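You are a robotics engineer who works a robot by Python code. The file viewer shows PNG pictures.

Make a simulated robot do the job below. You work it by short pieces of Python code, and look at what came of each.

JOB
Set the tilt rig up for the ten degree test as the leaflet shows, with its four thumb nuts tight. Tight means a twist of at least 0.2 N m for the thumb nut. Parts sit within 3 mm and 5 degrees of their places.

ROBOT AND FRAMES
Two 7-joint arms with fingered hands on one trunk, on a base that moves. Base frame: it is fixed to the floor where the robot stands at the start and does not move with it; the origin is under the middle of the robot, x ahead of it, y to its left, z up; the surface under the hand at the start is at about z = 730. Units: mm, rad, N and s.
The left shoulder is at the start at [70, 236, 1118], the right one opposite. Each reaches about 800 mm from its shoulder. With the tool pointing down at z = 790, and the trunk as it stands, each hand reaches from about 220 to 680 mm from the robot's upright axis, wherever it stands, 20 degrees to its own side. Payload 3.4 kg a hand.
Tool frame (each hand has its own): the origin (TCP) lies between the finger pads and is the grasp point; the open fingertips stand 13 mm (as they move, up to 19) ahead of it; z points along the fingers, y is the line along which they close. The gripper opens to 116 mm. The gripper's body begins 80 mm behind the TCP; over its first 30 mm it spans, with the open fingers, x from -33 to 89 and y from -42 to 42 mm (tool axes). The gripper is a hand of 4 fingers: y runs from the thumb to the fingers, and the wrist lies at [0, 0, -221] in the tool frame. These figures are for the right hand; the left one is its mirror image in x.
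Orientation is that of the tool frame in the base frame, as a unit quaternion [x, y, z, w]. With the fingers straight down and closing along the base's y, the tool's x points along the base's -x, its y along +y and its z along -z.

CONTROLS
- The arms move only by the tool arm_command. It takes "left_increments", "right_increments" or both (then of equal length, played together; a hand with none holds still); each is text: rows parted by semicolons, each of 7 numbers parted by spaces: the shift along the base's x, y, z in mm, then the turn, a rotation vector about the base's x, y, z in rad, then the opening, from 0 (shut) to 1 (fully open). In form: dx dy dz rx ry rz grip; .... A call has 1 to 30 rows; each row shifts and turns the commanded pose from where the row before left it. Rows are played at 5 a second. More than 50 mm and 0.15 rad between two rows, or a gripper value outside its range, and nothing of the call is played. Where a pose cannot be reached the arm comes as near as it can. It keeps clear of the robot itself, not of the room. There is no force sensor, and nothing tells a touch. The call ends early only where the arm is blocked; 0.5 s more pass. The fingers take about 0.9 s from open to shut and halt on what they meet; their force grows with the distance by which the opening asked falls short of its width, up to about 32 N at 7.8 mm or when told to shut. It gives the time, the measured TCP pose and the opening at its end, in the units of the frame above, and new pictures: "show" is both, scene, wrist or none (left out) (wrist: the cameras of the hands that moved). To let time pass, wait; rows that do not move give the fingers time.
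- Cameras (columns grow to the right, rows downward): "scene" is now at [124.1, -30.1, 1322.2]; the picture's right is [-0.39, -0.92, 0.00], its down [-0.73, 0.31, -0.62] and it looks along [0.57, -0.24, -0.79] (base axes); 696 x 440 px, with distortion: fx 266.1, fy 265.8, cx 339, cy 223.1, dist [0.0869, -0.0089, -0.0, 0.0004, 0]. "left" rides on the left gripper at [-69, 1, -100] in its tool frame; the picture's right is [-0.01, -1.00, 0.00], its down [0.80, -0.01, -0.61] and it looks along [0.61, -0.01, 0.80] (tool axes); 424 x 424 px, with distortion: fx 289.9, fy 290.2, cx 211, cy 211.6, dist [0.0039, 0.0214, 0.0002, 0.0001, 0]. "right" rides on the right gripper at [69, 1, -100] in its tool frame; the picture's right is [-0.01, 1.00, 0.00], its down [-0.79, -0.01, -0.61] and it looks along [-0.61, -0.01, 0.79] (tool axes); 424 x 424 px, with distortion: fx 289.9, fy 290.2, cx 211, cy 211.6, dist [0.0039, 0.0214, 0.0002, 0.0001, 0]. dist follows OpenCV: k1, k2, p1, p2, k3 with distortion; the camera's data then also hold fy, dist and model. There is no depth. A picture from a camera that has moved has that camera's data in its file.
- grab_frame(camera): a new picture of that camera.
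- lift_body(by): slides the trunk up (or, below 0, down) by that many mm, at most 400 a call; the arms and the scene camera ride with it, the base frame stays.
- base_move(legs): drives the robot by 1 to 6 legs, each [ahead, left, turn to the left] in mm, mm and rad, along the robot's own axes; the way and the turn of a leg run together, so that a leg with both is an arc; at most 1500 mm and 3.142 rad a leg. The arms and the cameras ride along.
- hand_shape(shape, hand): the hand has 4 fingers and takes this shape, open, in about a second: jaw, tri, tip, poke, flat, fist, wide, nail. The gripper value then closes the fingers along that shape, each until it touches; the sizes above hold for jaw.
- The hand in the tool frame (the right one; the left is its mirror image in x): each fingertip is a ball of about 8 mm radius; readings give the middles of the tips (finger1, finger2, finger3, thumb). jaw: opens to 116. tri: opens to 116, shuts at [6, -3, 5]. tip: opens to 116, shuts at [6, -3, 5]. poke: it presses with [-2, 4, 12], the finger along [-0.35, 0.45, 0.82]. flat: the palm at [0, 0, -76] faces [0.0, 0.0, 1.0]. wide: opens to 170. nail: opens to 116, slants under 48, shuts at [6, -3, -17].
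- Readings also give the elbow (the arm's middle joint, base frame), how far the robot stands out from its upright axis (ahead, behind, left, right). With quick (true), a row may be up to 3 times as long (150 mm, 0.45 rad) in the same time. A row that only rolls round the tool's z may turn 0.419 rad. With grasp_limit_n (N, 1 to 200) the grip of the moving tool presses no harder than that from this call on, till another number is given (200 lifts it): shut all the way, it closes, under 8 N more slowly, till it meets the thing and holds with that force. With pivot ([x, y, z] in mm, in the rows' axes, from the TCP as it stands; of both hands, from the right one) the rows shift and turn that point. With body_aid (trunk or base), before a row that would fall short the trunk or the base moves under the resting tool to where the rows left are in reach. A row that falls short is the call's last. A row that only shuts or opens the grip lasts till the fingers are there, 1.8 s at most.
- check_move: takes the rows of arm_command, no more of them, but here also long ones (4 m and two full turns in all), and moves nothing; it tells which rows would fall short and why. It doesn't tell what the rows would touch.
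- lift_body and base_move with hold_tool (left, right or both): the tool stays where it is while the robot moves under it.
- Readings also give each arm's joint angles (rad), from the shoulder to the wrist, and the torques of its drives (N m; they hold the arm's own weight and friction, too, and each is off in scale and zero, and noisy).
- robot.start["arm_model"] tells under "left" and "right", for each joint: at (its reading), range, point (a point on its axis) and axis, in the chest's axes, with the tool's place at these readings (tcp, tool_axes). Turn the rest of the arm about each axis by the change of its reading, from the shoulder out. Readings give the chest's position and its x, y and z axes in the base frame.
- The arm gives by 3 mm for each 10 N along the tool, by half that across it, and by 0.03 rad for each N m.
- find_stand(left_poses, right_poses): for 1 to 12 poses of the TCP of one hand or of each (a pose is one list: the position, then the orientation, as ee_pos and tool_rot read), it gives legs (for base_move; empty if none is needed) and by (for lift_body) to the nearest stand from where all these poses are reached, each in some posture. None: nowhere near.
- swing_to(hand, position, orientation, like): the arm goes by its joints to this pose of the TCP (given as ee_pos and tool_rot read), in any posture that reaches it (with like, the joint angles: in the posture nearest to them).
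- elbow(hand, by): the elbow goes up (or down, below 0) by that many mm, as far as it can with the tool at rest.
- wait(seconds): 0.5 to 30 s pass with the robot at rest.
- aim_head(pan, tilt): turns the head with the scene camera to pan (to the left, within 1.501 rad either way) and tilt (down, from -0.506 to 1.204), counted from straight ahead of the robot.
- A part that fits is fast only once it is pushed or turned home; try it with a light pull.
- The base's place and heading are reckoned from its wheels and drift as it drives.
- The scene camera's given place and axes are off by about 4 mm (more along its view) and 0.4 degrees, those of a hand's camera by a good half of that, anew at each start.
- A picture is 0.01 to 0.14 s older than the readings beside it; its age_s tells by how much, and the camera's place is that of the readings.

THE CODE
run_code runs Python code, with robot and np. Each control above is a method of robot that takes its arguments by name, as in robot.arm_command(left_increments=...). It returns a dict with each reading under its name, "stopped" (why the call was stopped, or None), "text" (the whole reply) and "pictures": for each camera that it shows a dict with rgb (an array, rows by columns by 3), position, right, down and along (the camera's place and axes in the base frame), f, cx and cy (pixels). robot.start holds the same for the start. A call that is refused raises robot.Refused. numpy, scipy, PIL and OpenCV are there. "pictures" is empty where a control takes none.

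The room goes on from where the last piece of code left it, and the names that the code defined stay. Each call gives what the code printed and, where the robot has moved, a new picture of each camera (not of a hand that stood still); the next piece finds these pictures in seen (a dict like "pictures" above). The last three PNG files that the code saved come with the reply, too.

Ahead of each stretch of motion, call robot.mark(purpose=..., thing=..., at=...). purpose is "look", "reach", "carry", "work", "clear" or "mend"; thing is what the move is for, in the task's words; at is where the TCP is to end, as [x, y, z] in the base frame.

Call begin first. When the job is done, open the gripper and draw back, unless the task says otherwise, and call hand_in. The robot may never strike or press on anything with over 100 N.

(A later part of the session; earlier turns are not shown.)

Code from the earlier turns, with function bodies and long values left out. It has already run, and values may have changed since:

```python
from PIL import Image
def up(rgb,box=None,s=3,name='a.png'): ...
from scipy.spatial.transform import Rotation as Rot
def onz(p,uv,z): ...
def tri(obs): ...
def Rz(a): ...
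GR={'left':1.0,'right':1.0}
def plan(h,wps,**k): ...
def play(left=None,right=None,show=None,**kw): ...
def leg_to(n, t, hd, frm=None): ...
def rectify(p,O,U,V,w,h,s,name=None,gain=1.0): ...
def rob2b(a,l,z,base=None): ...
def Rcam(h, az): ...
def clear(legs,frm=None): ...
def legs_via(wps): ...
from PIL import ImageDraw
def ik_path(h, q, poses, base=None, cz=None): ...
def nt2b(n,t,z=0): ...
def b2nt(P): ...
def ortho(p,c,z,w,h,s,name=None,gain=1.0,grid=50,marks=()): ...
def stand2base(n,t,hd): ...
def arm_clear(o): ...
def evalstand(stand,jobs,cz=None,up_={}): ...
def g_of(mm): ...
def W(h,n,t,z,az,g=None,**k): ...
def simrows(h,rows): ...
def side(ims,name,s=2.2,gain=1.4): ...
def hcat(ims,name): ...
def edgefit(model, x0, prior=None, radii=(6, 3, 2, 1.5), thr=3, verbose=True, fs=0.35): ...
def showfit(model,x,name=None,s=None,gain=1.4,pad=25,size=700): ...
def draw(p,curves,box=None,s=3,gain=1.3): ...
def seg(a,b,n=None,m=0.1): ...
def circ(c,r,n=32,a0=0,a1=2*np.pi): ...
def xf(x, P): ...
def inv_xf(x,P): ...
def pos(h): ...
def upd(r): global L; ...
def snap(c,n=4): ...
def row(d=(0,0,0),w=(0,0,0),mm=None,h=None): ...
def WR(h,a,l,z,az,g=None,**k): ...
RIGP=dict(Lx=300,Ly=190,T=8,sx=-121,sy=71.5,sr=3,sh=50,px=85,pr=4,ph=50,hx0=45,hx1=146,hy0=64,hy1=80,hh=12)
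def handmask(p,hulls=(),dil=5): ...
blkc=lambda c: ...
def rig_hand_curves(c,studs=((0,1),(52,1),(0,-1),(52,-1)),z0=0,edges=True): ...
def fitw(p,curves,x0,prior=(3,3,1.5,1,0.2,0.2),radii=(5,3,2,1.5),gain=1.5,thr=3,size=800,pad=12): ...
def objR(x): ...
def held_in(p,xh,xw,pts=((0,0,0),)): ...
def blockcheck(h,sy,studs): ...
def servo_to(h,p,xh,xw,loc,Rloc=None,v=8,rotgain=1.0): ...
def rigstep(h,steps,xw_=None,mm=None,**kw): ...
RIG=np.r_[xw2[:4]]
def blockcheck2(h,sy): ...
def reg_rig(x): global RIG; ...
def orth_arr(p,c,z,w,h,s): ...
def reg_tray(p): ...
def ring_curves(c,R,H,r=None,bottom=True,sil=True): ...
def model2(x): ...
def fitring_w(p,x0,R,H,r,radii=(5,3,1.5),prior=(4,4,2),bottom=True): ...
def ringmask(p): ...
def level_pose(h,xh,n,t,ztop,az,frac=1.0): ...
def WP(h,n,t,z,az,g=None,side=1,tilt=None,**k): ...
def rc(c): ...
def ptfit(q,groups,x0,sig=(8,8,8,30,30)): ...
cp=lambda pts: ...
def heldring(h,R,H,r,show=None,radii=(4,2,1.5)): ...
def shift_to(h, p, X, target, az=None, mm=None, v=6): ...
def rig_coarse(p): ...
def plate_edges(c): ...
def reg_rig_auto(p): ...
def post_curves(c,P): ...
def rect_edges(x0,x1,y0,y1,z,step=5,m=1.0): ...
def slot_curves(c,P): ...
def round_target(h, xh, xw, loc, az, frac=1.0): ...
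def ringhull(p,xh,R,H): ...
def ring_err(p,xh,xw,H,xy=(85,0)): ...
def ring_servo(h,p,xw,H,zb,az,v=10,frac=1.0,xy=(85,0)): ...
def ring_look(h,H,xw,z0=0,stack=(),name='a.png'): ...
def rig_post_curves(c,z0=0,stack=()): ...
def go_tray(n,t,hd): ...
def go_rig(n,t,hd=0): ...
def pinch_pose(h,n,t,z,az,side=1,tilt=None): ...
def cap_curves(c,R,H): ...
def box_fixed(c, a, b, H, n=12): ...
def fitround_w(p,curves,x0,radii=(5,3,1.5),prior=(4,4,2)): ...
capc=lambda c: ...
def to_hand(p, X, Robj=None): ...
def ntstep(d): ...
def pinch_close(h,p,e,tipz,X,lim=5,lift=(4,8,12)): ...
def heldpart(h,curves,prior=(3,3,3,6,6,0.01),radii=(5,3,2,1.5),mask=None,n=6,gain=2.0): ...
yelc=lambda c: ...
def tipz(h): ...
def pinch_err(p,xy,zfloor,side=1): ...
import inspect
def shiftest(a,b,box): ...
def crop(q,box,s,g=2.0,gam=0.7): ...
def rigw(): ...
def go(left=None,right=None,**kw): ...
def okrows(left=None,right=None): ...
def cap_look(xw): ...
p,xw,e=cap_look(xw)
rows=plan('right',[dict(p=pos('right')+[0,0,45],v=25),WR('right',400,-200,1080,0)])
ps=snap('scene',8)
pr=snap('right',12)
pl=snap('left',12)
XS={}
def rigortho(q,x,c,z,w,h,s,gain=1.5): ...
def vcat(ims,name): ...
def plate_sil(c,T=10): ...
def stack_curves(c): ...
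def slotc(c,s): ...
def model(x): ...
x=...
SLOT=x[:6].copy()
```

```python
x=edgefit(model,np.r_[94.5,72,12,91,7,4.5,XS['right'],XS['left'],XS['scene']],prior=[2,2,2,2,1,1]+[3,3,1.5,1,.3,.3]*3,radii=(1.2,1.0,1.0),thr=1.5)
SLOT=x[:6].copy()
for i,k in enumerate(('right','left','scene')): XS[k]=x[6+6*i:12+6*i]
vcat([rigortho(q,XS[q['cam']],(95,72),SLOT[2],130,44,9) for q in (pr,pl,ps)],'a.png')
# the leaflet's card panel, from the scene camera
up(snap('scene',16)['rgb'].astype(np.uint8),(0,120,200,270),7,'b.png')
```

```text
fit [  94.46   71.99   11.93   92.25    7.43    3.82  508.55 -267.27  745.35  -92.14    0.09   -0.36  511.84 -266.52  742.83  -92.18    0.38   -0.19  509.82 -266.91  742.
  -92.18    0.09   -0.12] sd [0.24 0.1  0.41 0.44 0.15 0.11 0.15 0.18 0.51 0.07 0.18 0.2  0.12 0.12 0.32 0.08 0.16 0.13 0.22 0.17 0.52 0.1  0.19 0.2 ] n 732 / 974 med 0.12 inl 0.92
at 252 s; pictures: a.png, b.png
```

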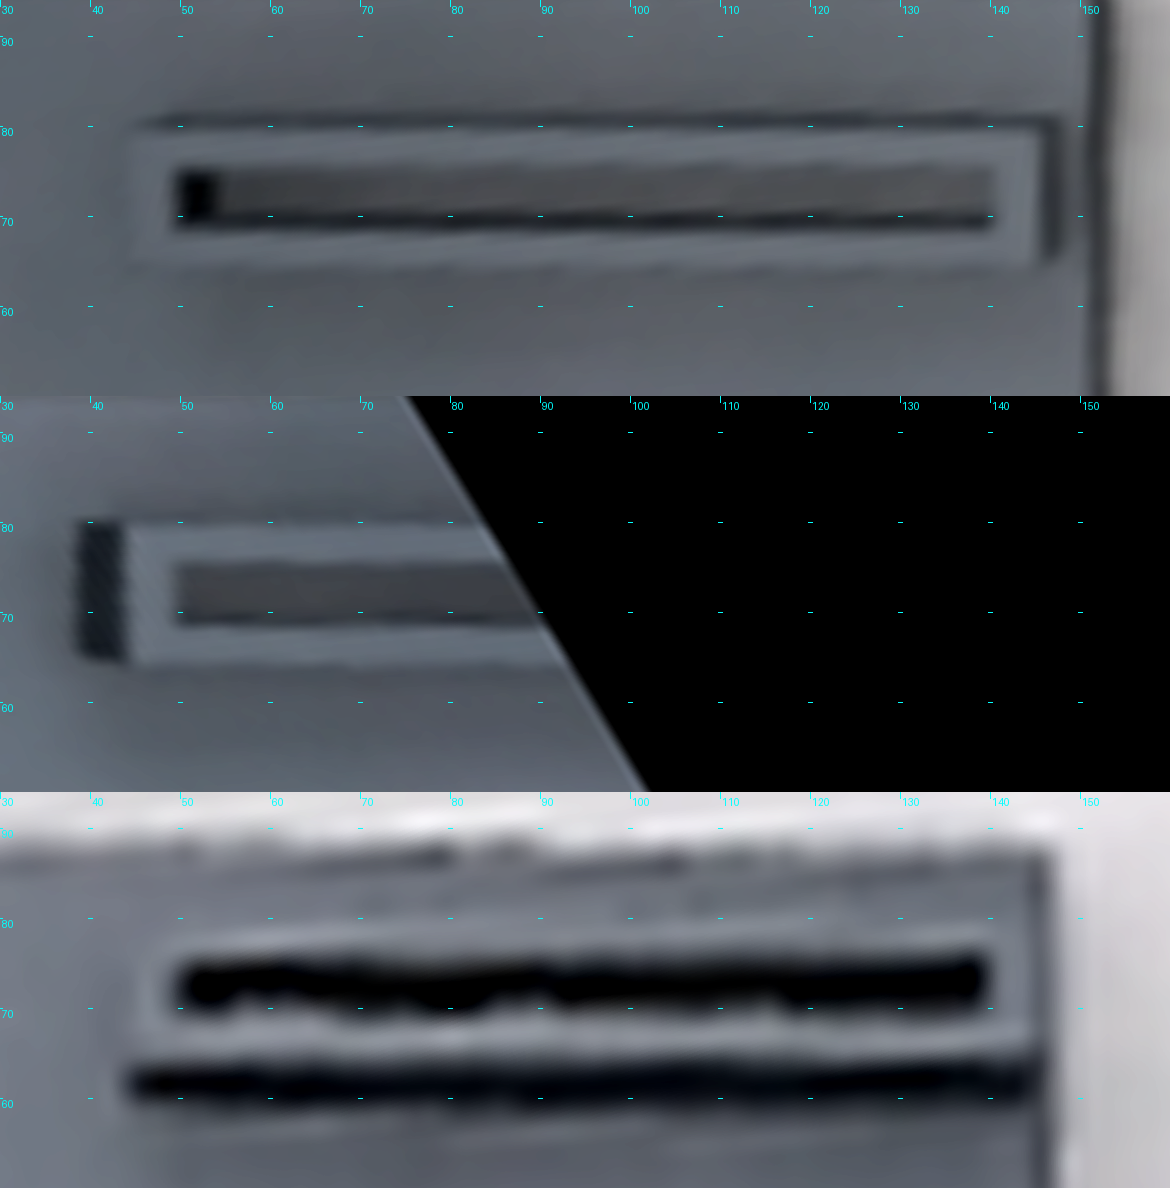

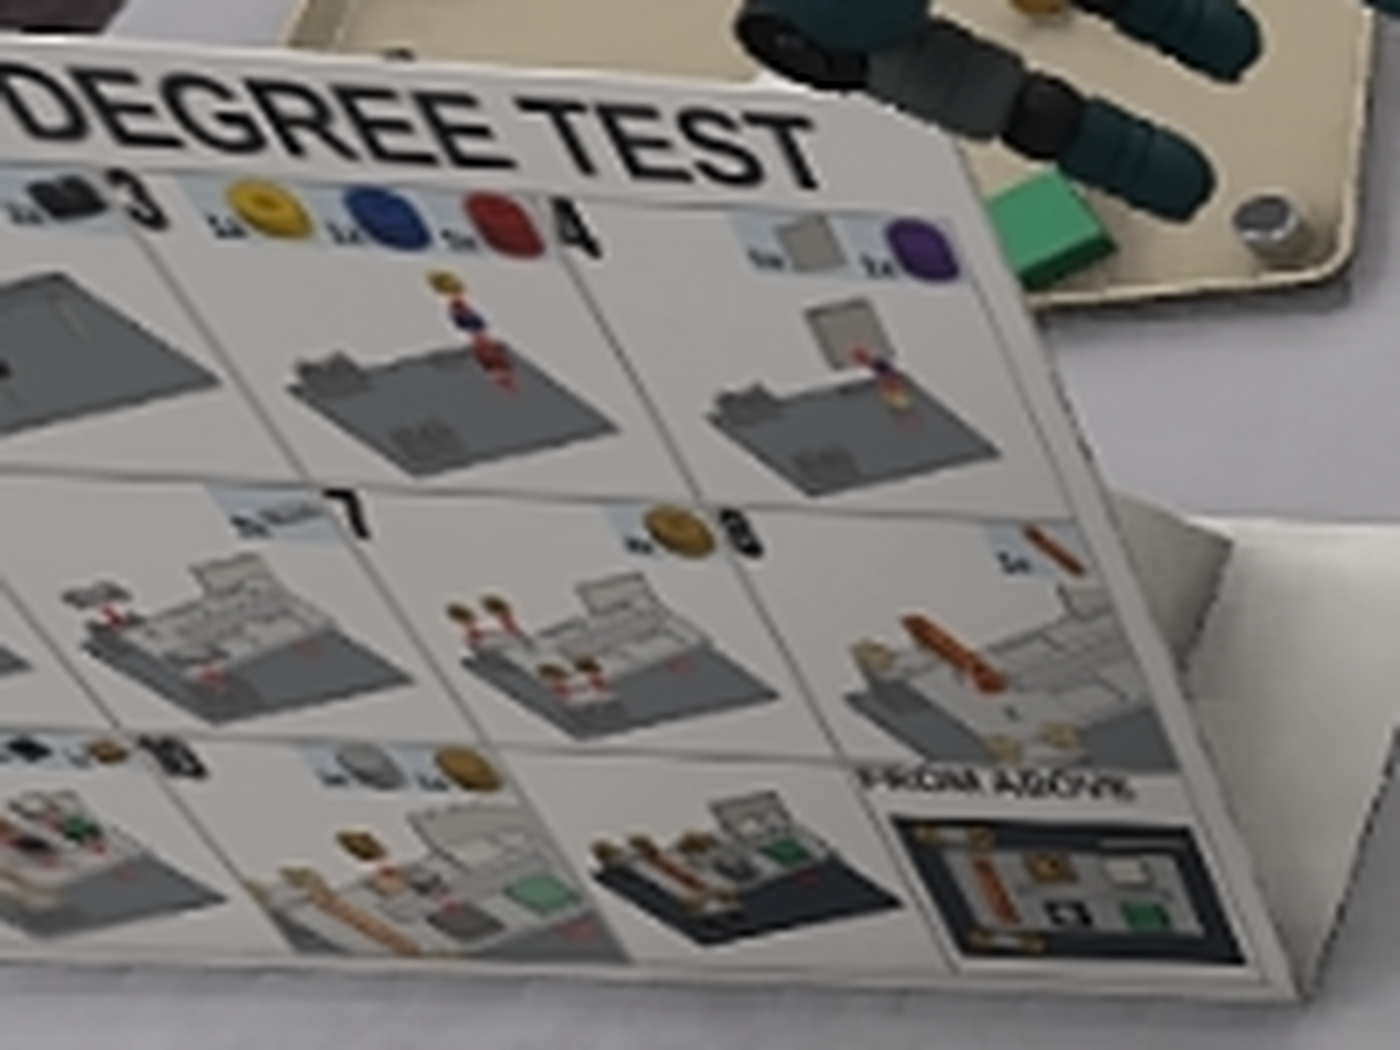

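```python
SLOT=np.array([94.8,72,12,91.4,7.2,4.0])
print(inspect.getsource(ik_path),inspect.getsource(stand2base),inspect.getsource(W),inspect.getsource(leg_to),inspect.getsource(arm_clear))
def line(h,a,b,n=8):
    return [(a['p']+(b['p']-a['p'])*f,Rot.from_rotvec((b['R']*a['R'].inv()).as_rotvec()*f)*a['R']) for f in np.linspace(0,1,n)]
def travel_at(stand,h,az=0):
    n,t,hd=stand;v=Rz(np.radians(hd)).apply([400,200 if h=='left' else -200,0]);return W(h,n+v[0],t+v[1],1080,hd+az)
for st in [(950,740,-92),(1000,750,-92),(1030,760,-92),(1000,760,-85),(1040,770,-90)]:
    evalstand(st,[('left',line('left',travel_at(st,'left'),W('left',1122,268,812,-79))),('right',line('right',travel_at(st,'right'),W('right',1020,458,755,-79)))])
    print(clear(legs_via([(310,770,-78),st])))
print(robot.start['arm_model']['left'].keys() if isinstance(robot.start['arm_model']['left'],dict) else '', [j['range'] for j in robot.start['arm_model']['left']['joints']] if 'joints' in robot.start['arm_model']['left'] else robot.start['arm_model']['left'])
```

```text
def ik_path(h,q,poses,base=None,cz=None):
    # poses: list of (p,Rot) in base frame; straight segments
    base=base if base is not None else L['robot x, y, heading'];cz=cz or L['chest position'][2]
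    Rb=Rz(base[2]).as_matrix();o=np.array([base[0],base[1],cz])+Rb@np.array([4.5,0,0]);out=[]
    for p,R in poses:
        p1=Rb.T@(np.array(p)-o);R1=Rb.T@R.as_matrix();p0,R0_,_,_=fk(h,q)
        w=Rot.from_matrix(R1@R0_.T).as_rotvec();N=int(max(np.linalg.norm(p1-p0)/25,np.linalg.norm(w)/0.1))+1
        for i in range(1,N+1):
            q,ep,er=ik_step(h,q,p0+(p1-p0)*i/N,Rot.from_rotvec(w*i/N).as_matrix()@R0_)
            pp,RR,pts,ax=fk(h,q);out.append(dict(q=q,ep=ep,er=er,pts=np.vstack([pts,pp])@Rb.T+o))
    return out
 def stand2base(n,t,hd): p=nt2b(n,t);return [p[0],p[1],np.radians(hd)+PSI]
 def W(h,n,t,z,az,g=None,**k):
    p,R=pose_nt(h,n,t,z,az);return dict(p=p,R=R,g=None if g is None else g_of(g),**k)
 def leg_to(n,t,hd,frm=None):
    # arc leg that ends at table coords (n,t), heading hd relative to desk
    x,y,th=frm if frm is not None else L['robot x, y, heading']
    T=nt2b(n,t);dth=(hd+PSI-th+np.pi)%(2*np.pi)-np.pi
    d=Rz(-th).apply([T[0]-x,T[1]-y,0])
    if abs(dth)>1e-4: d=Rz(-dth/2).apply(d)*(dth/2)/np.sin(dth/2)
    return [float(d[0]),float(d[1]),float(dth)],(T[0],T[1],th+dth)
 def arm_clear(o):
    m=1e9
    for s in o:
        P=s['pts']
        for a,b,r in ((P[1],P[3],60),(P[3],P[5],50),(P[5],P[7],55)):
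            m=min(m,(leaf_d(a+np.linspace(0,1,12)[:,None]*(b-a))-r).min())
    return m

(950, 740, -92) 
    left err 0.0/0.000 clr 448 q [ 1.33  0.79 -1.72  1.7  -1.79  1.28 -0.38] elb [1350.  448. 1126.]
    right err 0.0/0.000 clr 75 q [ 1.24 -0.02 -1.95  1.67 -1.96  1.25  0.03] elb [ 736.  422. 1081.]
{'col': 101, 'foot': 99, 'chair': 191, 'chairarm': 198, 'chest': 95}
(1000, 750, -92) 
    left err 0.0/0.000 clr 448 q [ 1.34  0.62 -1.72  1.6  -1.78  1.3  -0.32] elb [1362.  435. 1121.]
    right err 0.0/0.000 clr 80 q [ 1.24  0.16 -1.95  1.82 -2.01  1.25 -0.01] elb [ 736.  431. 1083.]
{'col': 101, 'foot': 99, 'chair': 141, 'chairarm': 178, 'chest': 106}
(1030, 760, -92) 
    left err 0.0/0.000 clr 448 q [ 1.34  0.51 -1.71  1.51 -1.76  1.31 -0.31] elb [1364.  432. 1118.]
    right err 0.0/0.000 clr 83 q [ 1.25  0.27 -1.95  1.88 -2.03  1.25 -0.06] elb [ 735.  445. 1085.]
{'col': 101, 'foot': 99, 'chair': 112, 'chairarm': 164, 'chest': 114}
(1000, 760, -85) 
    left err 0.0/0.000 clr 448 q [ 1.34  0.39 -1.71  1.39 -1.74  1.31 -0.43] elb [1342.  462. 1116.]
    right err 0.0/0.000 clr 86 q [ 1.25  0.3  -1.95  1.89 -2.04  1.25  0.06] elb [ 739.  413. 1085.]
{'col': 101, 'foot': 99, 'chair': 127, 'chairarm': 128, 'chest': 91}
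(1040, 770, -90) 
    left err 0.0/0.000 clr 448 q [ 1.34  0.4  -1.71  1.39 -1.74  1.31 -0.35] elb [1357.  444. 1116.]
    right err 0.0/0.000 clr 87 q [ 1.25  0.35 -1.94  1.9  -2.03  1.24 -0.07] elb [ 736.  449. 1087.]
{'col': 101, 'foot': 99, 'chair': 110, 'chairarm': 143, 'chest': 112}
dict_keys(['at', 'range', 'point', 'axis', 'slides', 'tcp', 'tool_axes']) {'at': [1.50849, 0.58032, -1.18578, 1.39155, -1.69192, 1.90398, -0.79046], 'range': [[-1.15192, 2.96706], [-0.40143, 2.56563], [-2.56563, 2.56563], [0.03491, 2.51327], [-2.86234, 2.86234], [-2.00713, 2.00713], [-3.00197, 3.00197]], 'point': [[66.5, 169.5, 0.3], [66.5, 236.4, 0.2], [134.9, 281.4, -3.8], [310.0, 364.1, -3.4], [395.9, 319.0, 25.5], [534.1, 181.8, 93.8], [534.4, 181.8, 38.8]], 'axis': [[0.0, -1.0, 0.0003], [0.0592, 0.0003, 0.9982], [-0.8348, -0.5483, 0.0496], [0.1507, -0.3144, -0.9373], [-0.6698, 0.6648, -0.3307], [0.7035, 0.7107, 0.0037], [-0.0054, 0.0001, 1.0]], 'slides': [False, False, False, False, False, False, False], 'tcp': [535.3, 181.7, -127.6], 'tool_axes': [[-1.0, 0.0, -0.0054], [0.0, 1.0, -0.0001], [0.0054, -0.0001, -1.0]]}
at 252 s; pictures: none, as the robot has not moved
```

```python
robot.mark(purpose='reach',thing='scale card and tilt plate',at=list(map(float,nt2b(1122,268,812))))
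ps=go_tray(985,760,-92)
ortho(ps,(1020,400),745,460,300,3,'a.png')
pl=snap('left',10);pr=snap('right',10);side([pl,pr],'b.png')
```

```text
match 0.9 1.3999999999999997
reg PSI -0.3814 ORG [-104.48   30.74    0.  ] res [0. 0. 0.]
robot [967.62 758.9  -91.88]
at 262 s; pictures: scene, right, left, a.png, b.png
```

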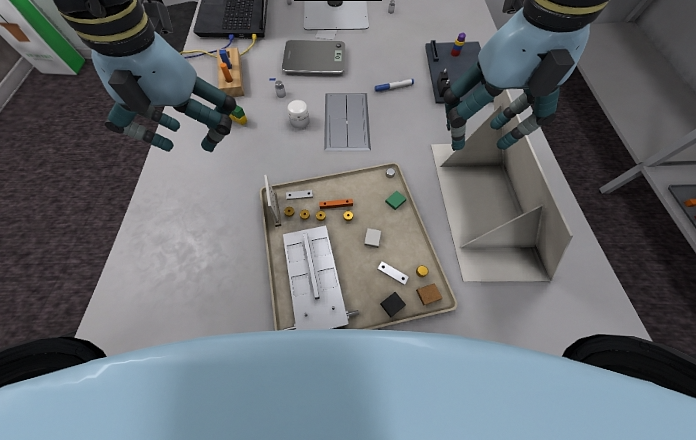

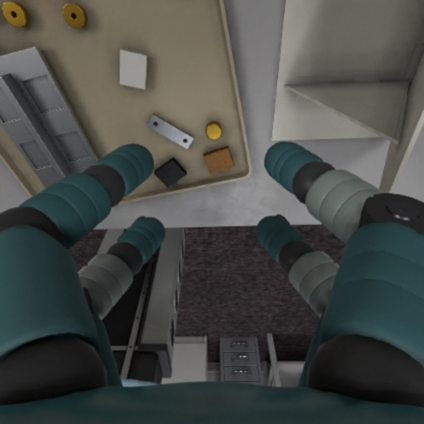

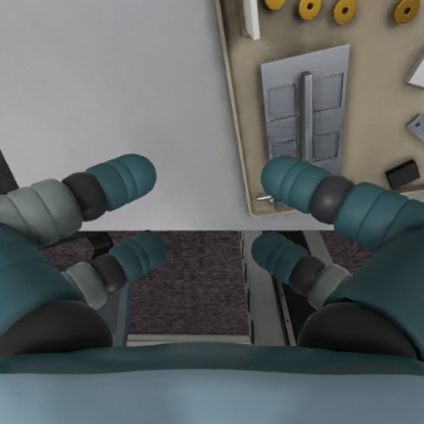

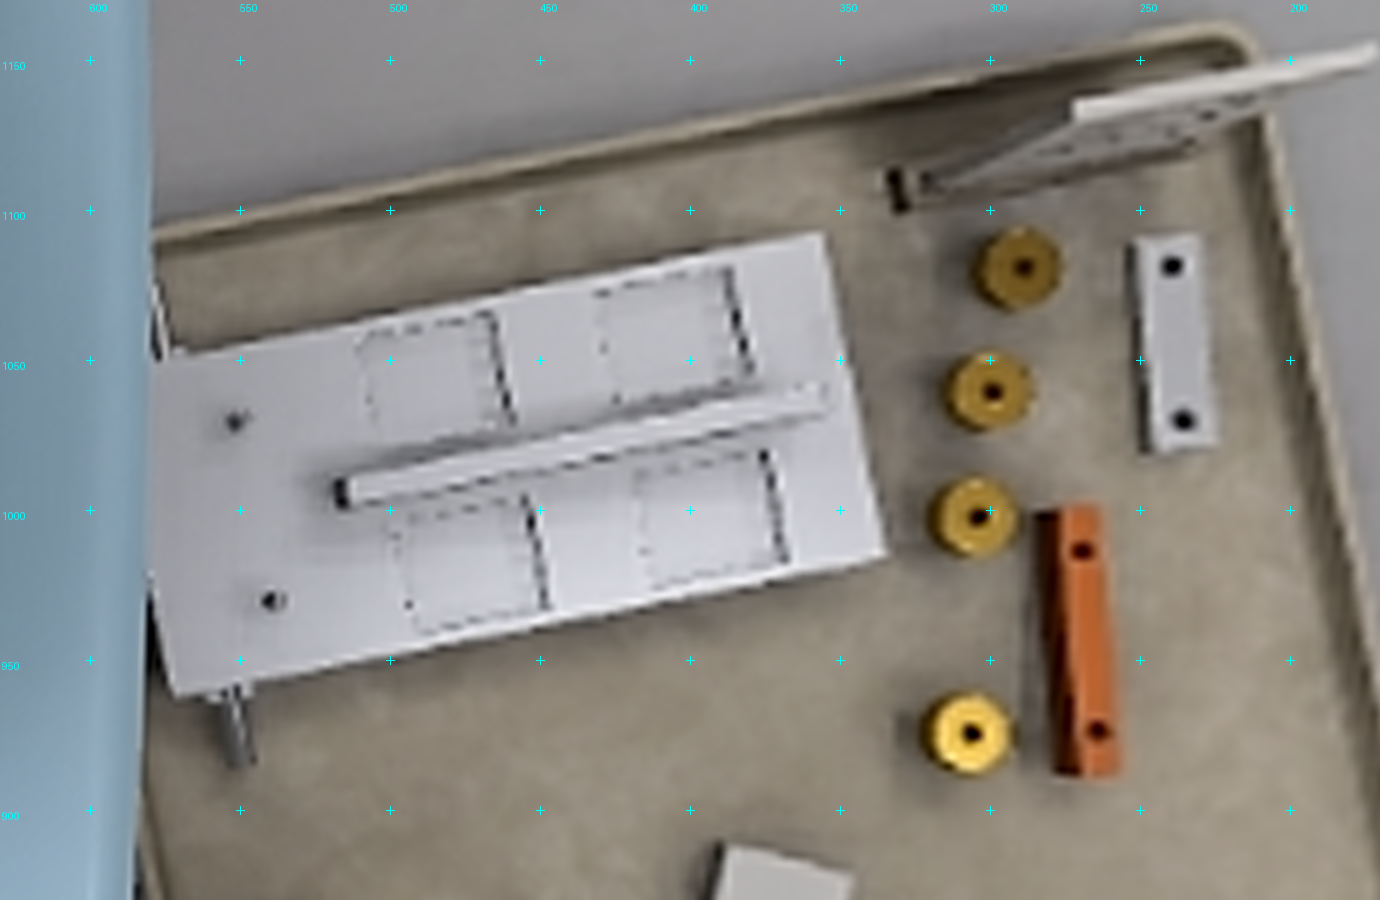

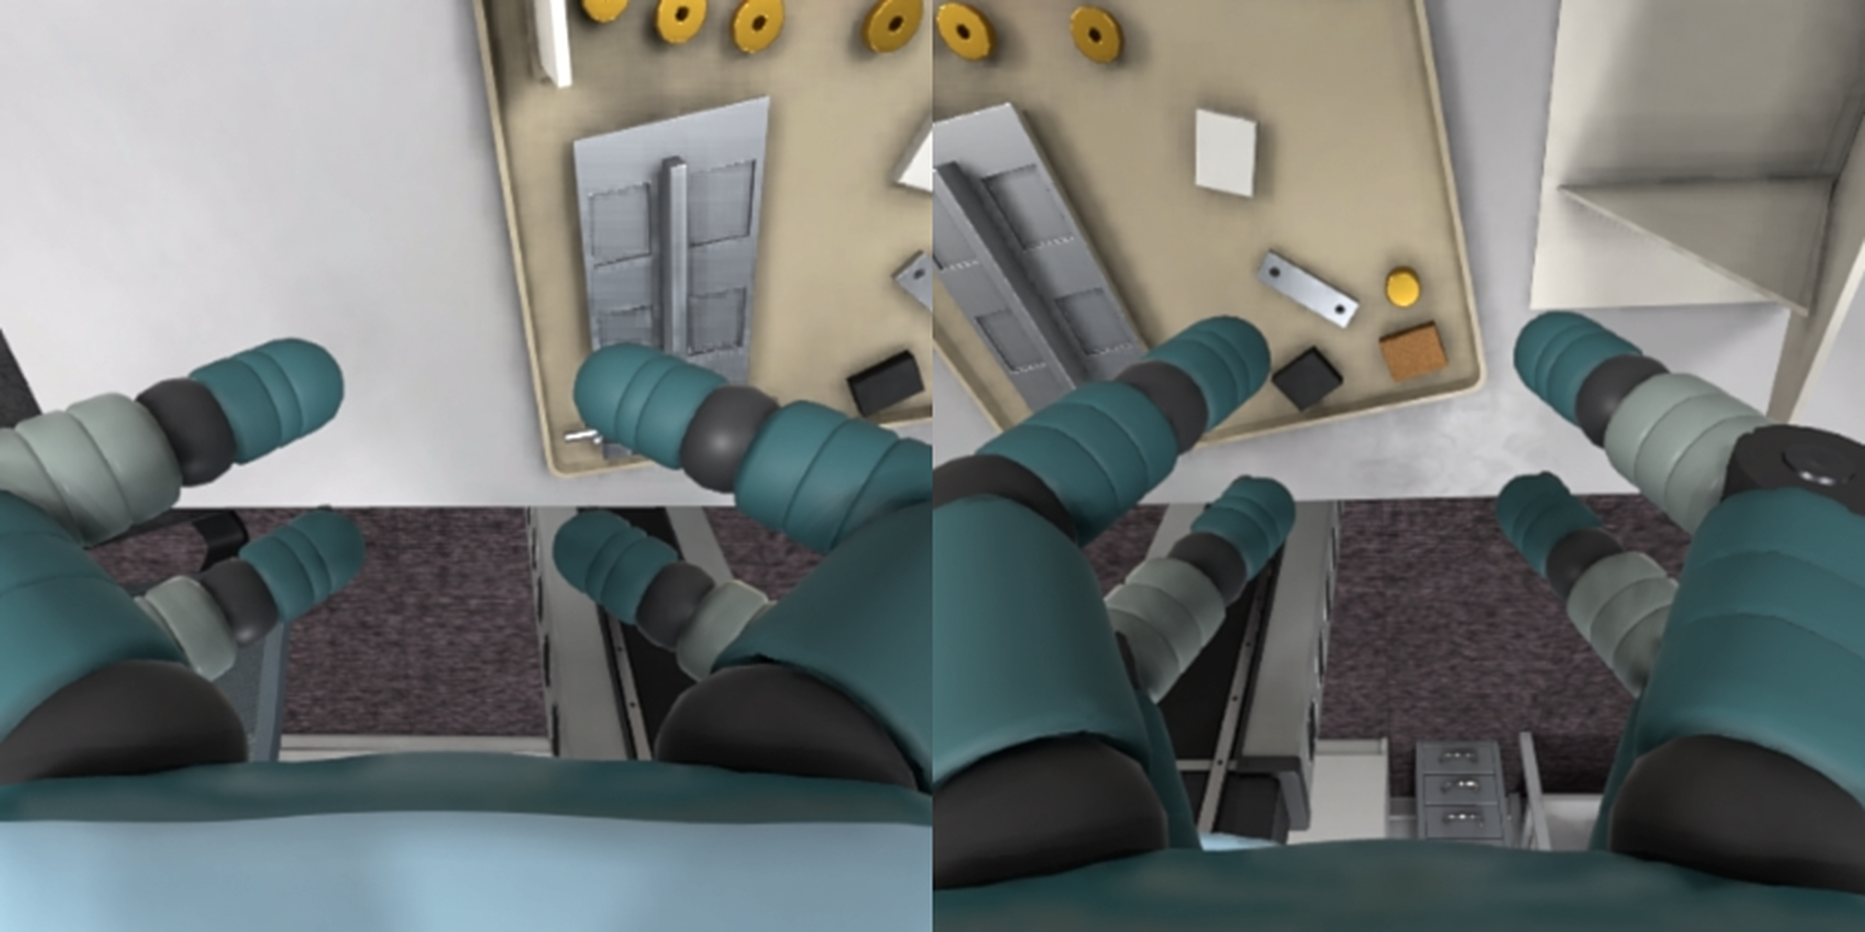

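```python
ps=snap('scene',16);pl=snap('left',16);pr=snap('right',16)
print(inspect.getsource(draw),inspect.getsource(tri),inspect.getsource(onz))
def zoom(q,box,s,g=1.3,step=10):
    im=Image.fromarray(np.clip(q['rgb']*g,0,255).astype(np.uint8)).crop(box).resize((int((box[2]-box[0])*s),int((box[3]-box[1])*s)),Image.BICUBIC);d=ImageDraw.Draw(im)
    for u in range(-(-box[0]//step)*step,box[2],step): X=(u+.5-box[0])*s;d.line([X,0,X,6],fill=(255,0,255));d.text((X+2,5),str(u),fill=(255,0,255))
    for v in range(-(-box[1]//step)*step,box[3],step): Y=(v+.5-box[1])*s;d.line([0,Y,6,Y],fill=(255,0,255));d.text((8,Y-5),str(v),fill=(255,0,255))
    return im
zoom(ps,(255,165,375,340),7,1.1).save('a.png')
hcat([zoom(pl,(230,0,360,220),5.5),zoom(pr,(0,30,120,200),6.5)],'b.png')
```

```text
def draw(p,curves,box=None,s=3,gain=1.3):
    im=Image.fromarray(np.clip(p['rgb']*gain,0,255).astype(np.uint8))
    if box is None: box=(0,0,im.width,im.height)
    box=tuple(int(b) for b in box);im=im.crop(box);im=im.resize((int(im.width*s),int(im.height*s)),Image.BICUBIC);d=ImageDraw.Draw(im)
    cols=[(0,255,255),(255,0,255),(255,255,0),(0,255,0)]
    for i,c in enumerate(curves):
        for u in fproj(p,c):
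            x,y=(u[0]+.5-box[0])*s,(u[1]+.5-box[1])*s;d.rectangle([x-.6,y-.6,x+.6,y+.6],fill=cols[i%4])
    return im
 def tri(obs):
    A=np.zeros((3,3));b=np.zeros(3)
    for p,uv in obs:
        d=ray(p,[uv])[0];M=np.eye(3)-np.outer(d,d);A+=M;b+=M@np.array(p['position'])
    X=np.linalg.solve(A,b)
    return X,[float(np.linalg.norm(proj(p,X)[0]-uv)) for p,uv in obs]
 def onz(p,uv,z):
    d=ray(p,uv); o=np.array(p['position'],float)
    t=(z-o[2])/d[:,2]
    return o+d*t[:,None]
at 262 s; pictures: a.png, b.png
```

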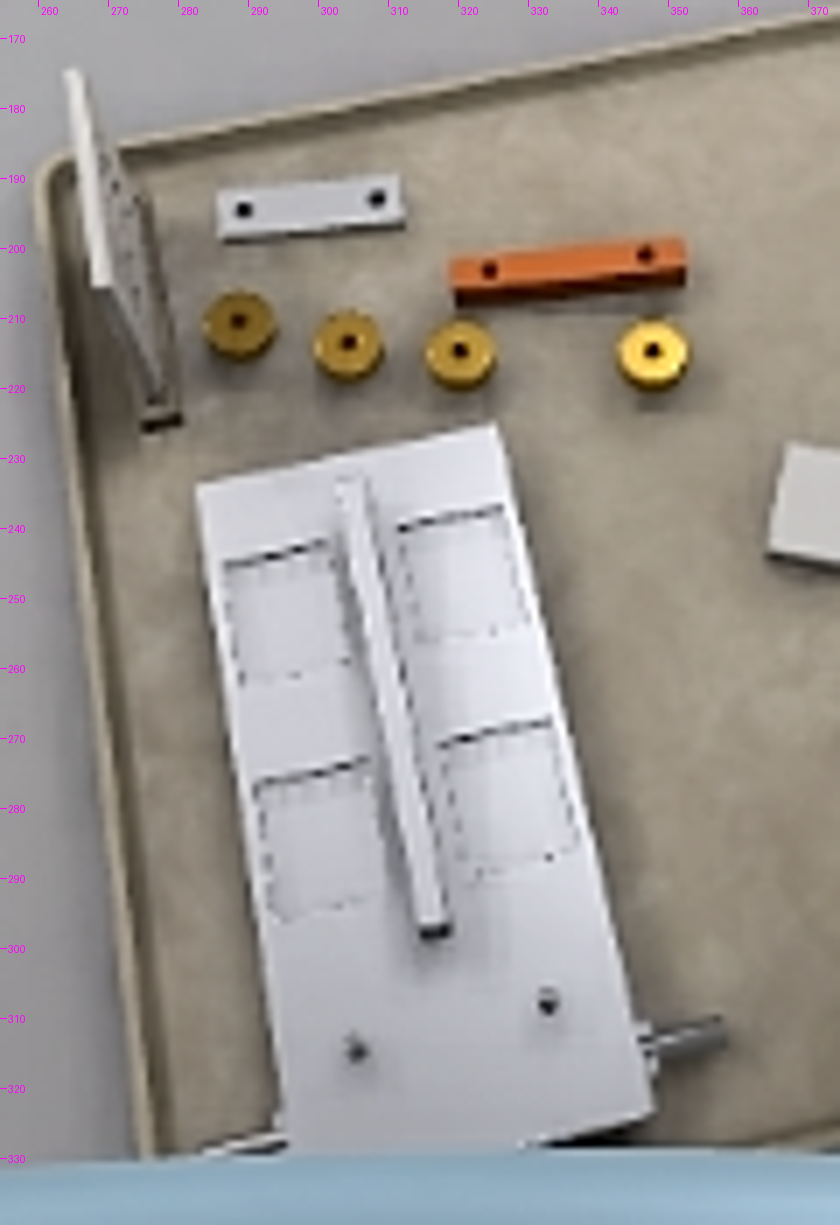

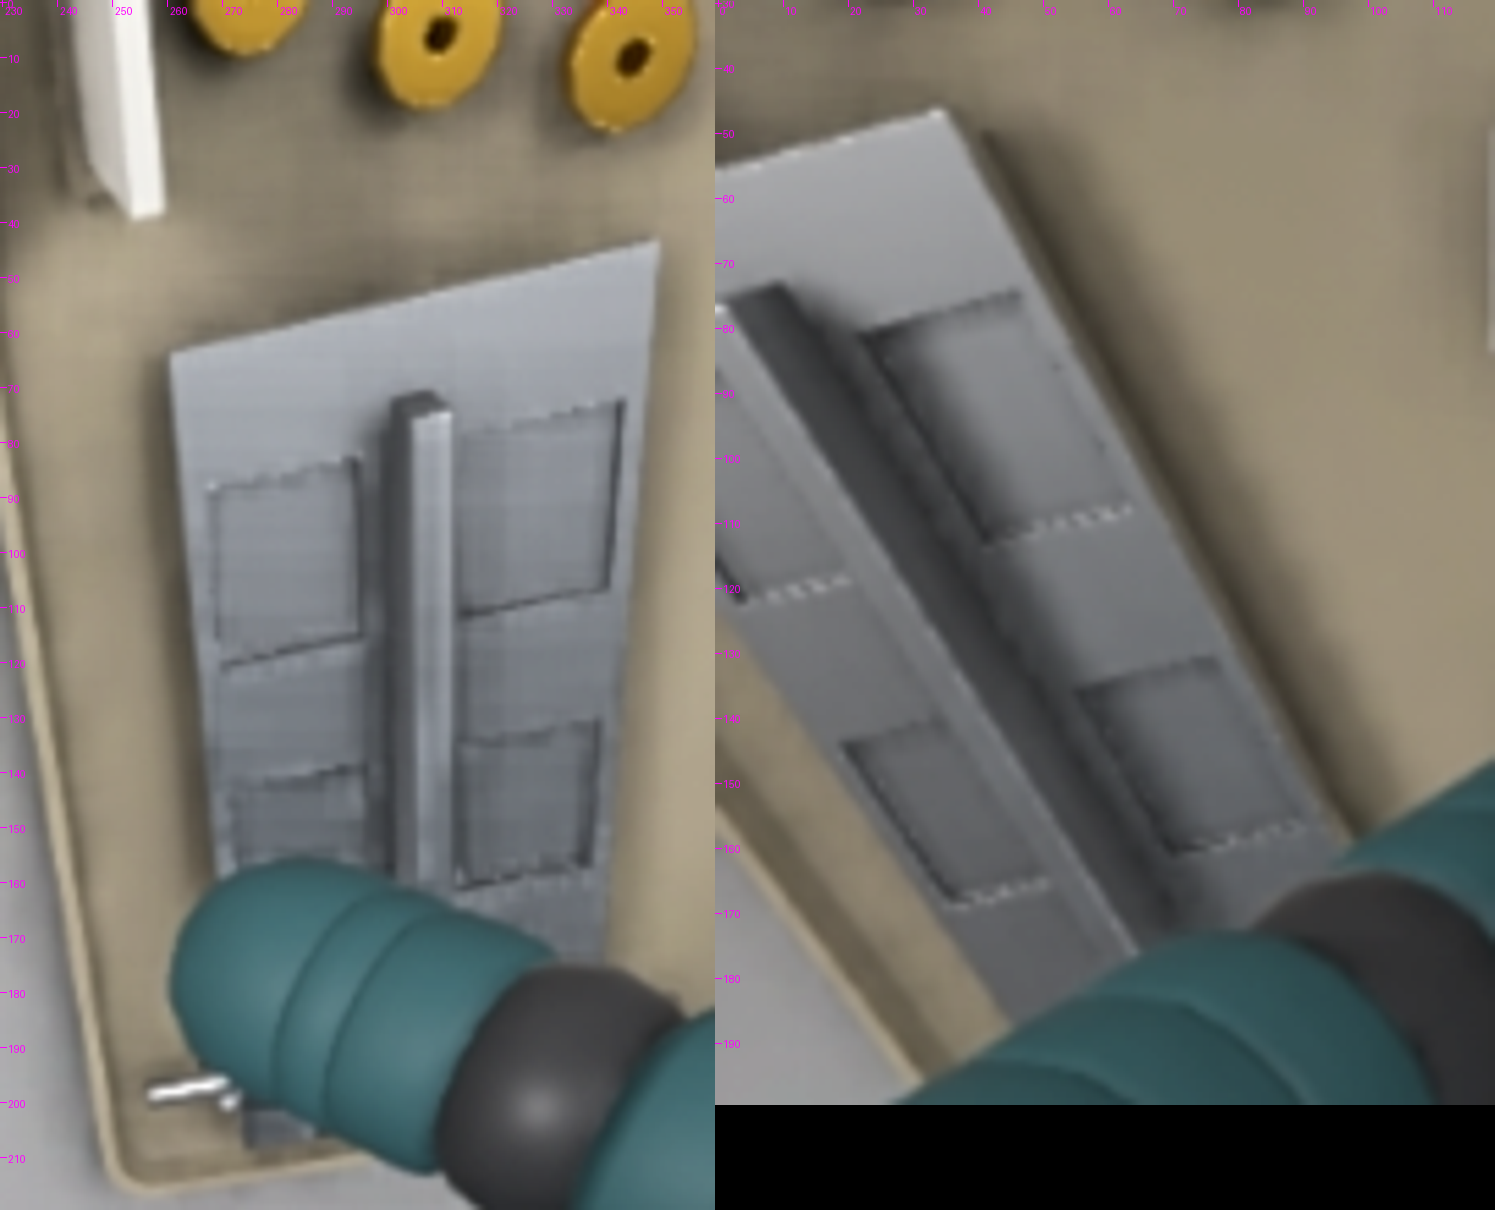

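```python
S=lambda X,Y:(ps,(X/7+254.5,Y/7+164.5));Lf=lambda X,Y:(pl,(X/5.5+229.5,Y/5.5-.5));Rg=lambda X,Y:(pr,((X-715)/6.5-.5,Y/6.5+29.5))
for nm,o in dict(fr=[S(496,425),Lf(659,240),Rg(942,108)],fl=[S(195,485),Lf(170,353)],rib=[S(350,476),Lf(432,412)],pk=[S(505,507),Lf(625,400),Rg(1020,291)],pk2=[S(578,850),Lf(590,865),Rg(1305,825)],pk3=[S(437,745),Lf(458,742),Rg(1075,688)],card=[S(102,285),Lf(148,215)],axl=[S(200,1157),Lf(150,1095)]).items():
    X,e=tri(o);print(nm,b2nt(X).round(1),np.round(e,2))
for z in (745,750,755):
    print(z,[b2nt(onz(q,[uv],z)[0]).round(1) for q,uv in (S(655,1112),Lf(243,1148),S(725,1030),S(358,1050),S(548,1003))])
```

```text
fr [984.1 339.4 751.3] [0.39 0.54 1.58]
fl [1092.   359.6  752.1] [0.24 0.49]
rib [1034.6  368.1  774.1] [0.33 0.71]
pk [981.9 372.2 751.2] [0.51 0.84 1.42]
pk2 [958.7 494.6 751.7] [0.61 0.67 1.33]
pk3 [1004.   458.   750.3] [0.76 0.54 1.81]
card [1110.   322.   829.3] [0.22 0.53]
axl [1076.7  579.5  742.8] [0.15 0.16]
745 [array([937.6, 572. , 745. ]), array([1044.7,  599.8,  745. ]), array([914.5, 548.9, 745. ]), array([1029.3,  551.1,  745. ]), array([969.8, 539.2, 745. ])]
750 [array([937.8, 572.6, 750. ]), array([1046.,  596.,  750.]), array([914.9, 549.7, 750. ]), array([1028.7,  551.8,  750. ]), array([969.8, 540. , 750. ])]
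755 [array([938. , 573.1, 755. ]), array([1047.3,  592.2,  755. ]), array([915.3, 550.4, 755. ]), array([1028.2,  552.5,  755. ]), array([969.7, 540.8, 755. ])]
at 262 s; pictures: none, as the robot has not moved
```

```python
TP=dict(x0=-21,x1=219,hw=55,r0=48,r1=200,rw=5,rh=22.5,p1=88,p2=166,py=31,pl=23,pw=19,az=-8.5,ar=4,al=82,pin=26)
TK=list(TP)
def axle_sil(c,P,s,y0=62,y1=None):
    y1=y1 or P['al']-1;d=np.array([c[0],c[2]-P['az']]);D=np.linalg.norm(d);a=np.arctan2(d[1],d[0]);b=np.arccos(P['ar']/D)
    return [seg([P['ar']*np.cos(a+k*b),s*y0,P['az']+P['ar']*np.sin(a+k*b)],[P['ar']*np.cos(a+k*b),s*y1,P['az']+P['ar']*np.sin(a+k*b)],6,0.05) for k in(1,-1)]
def tp_curves(c,P=None,pockets=True,axle=True,rib=True):
    P=P or TP;out=rect_edges(P['x0'],P['x1'],-P['hw'],P['hw'],0,(40,20))
    if rib: out+=rect_edges(P['r0'],P['r1'],-P['rw'],P['rw'],P['rh'],(30,3))
    if pockets:
        for px in(P['p1'],P['p2']):
            for s in(1,-1): out+=rect_edges(px-P['pl'],px+P['pl'],s*P['py']-P['pw'],s*P['py']+P['pw'],0,(8,7))
    if axle:
        for s in(1,-1): out+=axle_sil(c,P,s)+[seg([-2,s*P['al'],P['az']],[2,s*P['al'],P['az']],3)]
    return out
for q in (pl,pr): handmask(q,dil=3)
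ps['mask']=np.zeros((440,696),bool);ps['mask'][328:]=True
X0=np.array([996,564.5,751.5,-79.3,0,0])
def model(x):
    P=dict(zip(TK,x[:len(TK)]));X=x[len(TK):len(TK)+6];out=[]
    for i,q in enumerate((ps,pl,pr)):
        Xi=X.copy()
        if i: Xi[:3]+=x[len(TK)+3+3*i:len(TK)+6+3*i]
        out+=[(q,xf(Xi,C)) for C in tp_curves(inv_xf(Xi,q['position']),P,pockets=False)]
    return out
x=edgefit(model,np.r_[[TP[k] for k in TK],X0,np.zeros(6)],prior=np.r_[[3]*len(TK),3,3,1,1,.5,.5,[1.2]*6],radii=(3,2,1.5,1.2))
TP=dict(zip(TK,x[:len(TK)].round(2)));XT=x[len(TK):len(TK)+6];print(TP,XT)
vcat([rigortho(ps,XT,(100,0),0,270,190,4.5,1.1),rigortho(pl,XT+np.r_[x[-6:-3],0,0,0],(100,0),0,270,190,4.5,1.4)],'a.png')
```

```text
fit [-20.5  218.78  54.96  45.42 198.62   4.41  21.14  88.   166.    31.    23.    19.    -7.85   1.8   83.22  26.   995.36 563.93 751.72 -78.72   0.48  -0.17   0.76  -0.02
  -0.02  -1.63   1.99   0.25] sd [0.63 0.64 0.13 0.8  0.7  0.08 0.29 3.   3.   3.   3.   3.   2.88 0.36 0.82 3.   0.21 0.49 0.81 0.08 0.18 0.18 0.4  0.58 0.9  0.66 0.57 0.91] n 391 / 648 med 0.11 inl 0.96
{'x0': np.float64(-20.5), 'x1': np.float64(218.78), 'hw': np.float64(54.96), 'r0': np.float64(45.42), 'r1': np.float64(198.62), 'rw': np.float64(4.41), 'rh': np.float64(21.14), 'p1': np.float64(88.0), 'p2': np.float64(166.0), 'py': np.float64(31.0), 'pl': np.float64(23.0), 'pw': np.float64(19.0), 'az': np.float64(-7.85), 'ar': np.float64(1.8), 'al': np.float64(83.22), 'pin': np.float64(26.0)} [995.36 563.93 751.72 -78.72   0.48  -0.17]
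at 262 s; pictures: a.png
```

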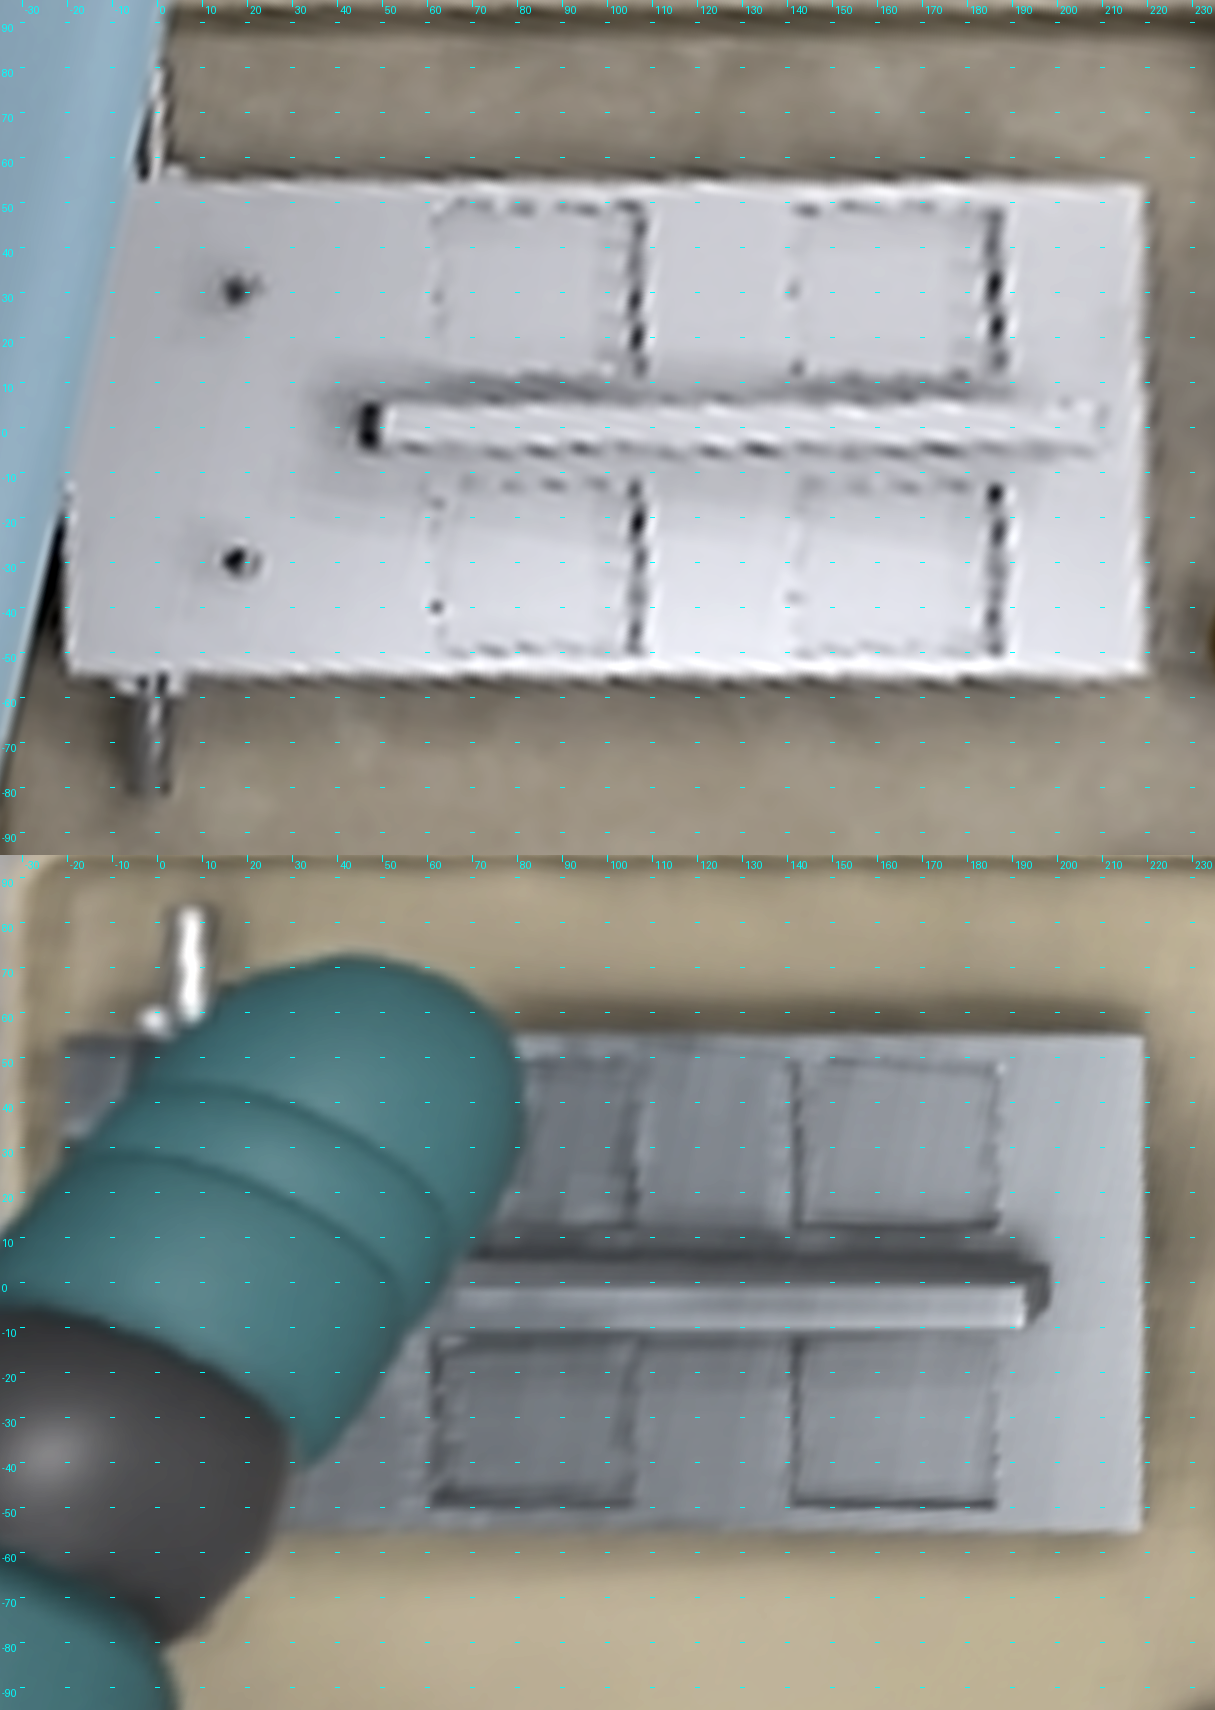

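```python
TP.update(x0=-21,x1=219,hw=55,r0=45,r1=198.5,rw=5,rh=21.5,p1=84.5,p2=164,py=31,pl=22.8,pw=18.8,az=-11.3,ar=5,al=83,pin=17.5)
CD=dict(L=90,T=6,H=95)
def card_curves(c,P=None,zlow=None,bottom=False):
    # origin: centre of the top face; x along the card
    P=P or CD;a,b,H=P['L']/2,P['T']/2,P['H'];out=rect_edges(-a,a,-b,b,0,(24,3));zl=-(H-1) if zlow is None else zlow
    fx=[s for s in(1,-1) if s*c[0]>a];fy=[s for s in(1,-1) if s*c[1]>b+8]
    for sx in(1,-1):
        for sy in(1,-1):
            if sx in fx or sy in fy: out.append(seg([sx*a,sy*b,0],[sx*a,sy*b,zl],14,0.06))
    if bottom:
        for sx in fx: out.append(seg([sx*a,-b,-H],[sx*a,b,-H],4,0.2))
        for sy in fy: out.append(seg([-a,sy*b,-H],[a,sy*b,-H],20,0.05))
    return out
XC=np.array([1118.6,277.8,829.3,-79,0,0])
XC,im=fitw([ps,pl],lambda c:card_curves(c,zlow=-80),XC,prior=(2,2,1.5,1,.3,.3),radii=(2,1.5,1.2));hcat(im,'a.png')
def over(h,X,loc,g=None,flip=False,**k):
    Ro=objR(X);R=Ro*Rcam(h,np.pi if flip else 0);return dict(p=xf(X,[loc])[0],R=R,g=None if g is None else g_of(g),**k)
XT[4:]=0;XC[4:]=0
wl=over('left',XC,[0,0,32],40);wr=over('right',XT,[92,0,62],44)
rl=plan('left',[dict(wl,p=wl['p']+[0,0,40]),dict(wl,v=25)]);rr=plan('right',[dict(wr,p=wr['p']+[0,0,60]),dict(wr,v=25)])
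o=simrows('left',rl);o=simrows('right',rr);okrows(rl,rr)
```

```text
fit [1118.36  278.2   827.7   -79.29   -0.02    0.03] sd [0.15 0.24 0.62 0.26 0.21 0.27] n 127 / 178 med 0.18 inl 0.89
left rows 8 err 0.0/0.000 clr 444 q [ 1.42  0.74 -1.68  1.71 -1.71  1.38 -0.36] elb [1358.  457. 1143.]
right rows 12 err 0.0/0.000 clr 109 q [ 1.41  0.08 -1.91  1.88 -1.84  1.29  0.06] elb [ 726.  426. 1126.]
at 262 s; pictures: scene, a.png
```

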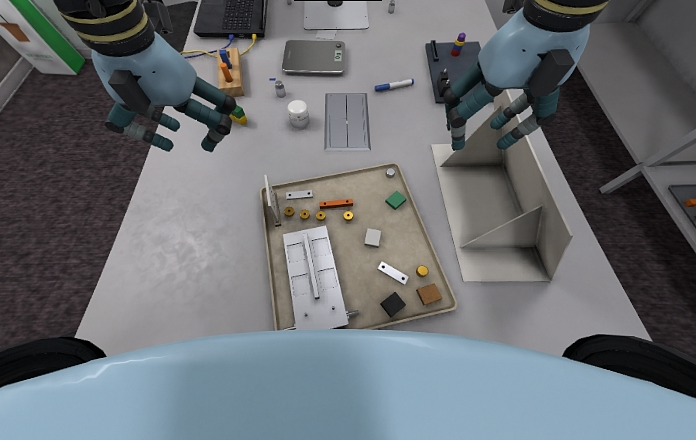

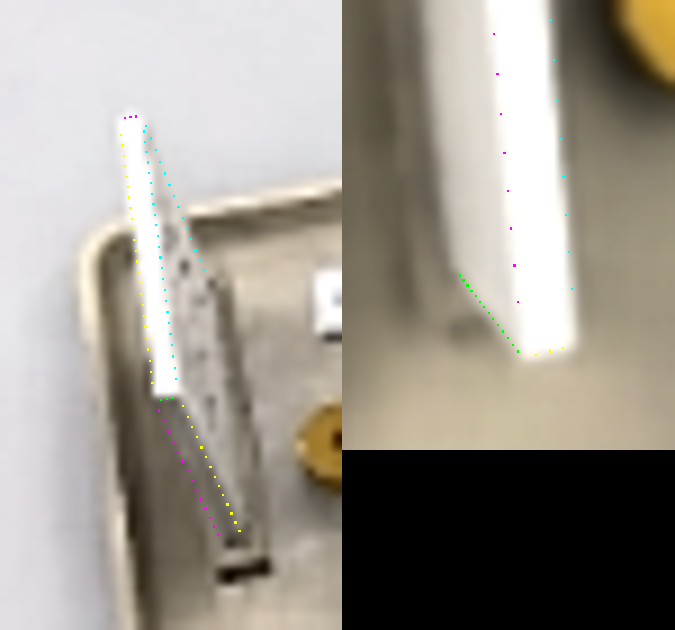

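```python
robot.mark(purpose='reach',thing='scale card (left hand) and tilt plate (right hand)',at=list(map(float,xf(XC,[[0,0,-15]])[0])))
r=upd(robot.hand_shape(shape='jaw',hand='left'));GR['left']=1.0
rl=plan('left',[dict(wl,p=wl['p']+[0,0,40]),dict(wl,v=25)]);rr=plan('right',[dict(wr,p=wr['p']+[0,0,60]),dict(wr,v=25)])
r=go(rl,rr,grasp_limit_n=200)
pl=snap('left',8);pr=snap('right',8);handmask(pl,dil=3);handmask(pr,dil=3)
XC2,im=fitw(pl,lambda c:card_curves(c,zlow=-80),XC,prior=(3,3,2,1,.5,.5),gain=1.0)
XT2,im2=fitw(pr,lambda c:tp_curves(c,axle=False),XT,prior=(3,3,2,1,.5,.5),gain=1.2)
hcat([im,im2],'a.png');side([pl,pr],'b.png',gain=1.2)
```

```text
fit [1118.41  279.25  827.97  -78.9    -0.25    0.2 ] sd [0.06 0.18 0.49 0.09 0.11 0.33] n 76 / 82 med 0.09 inl 1.0
fit [994.65 563.59 753.35 -78.83   0.59   0.24] sd [0.15 0.07 0.15 0.07 0.13 0.08] n 145 / 306 med 0.28 inl 0.68
at 266 s; pictures: scene, right, left, a.png, b.png
```

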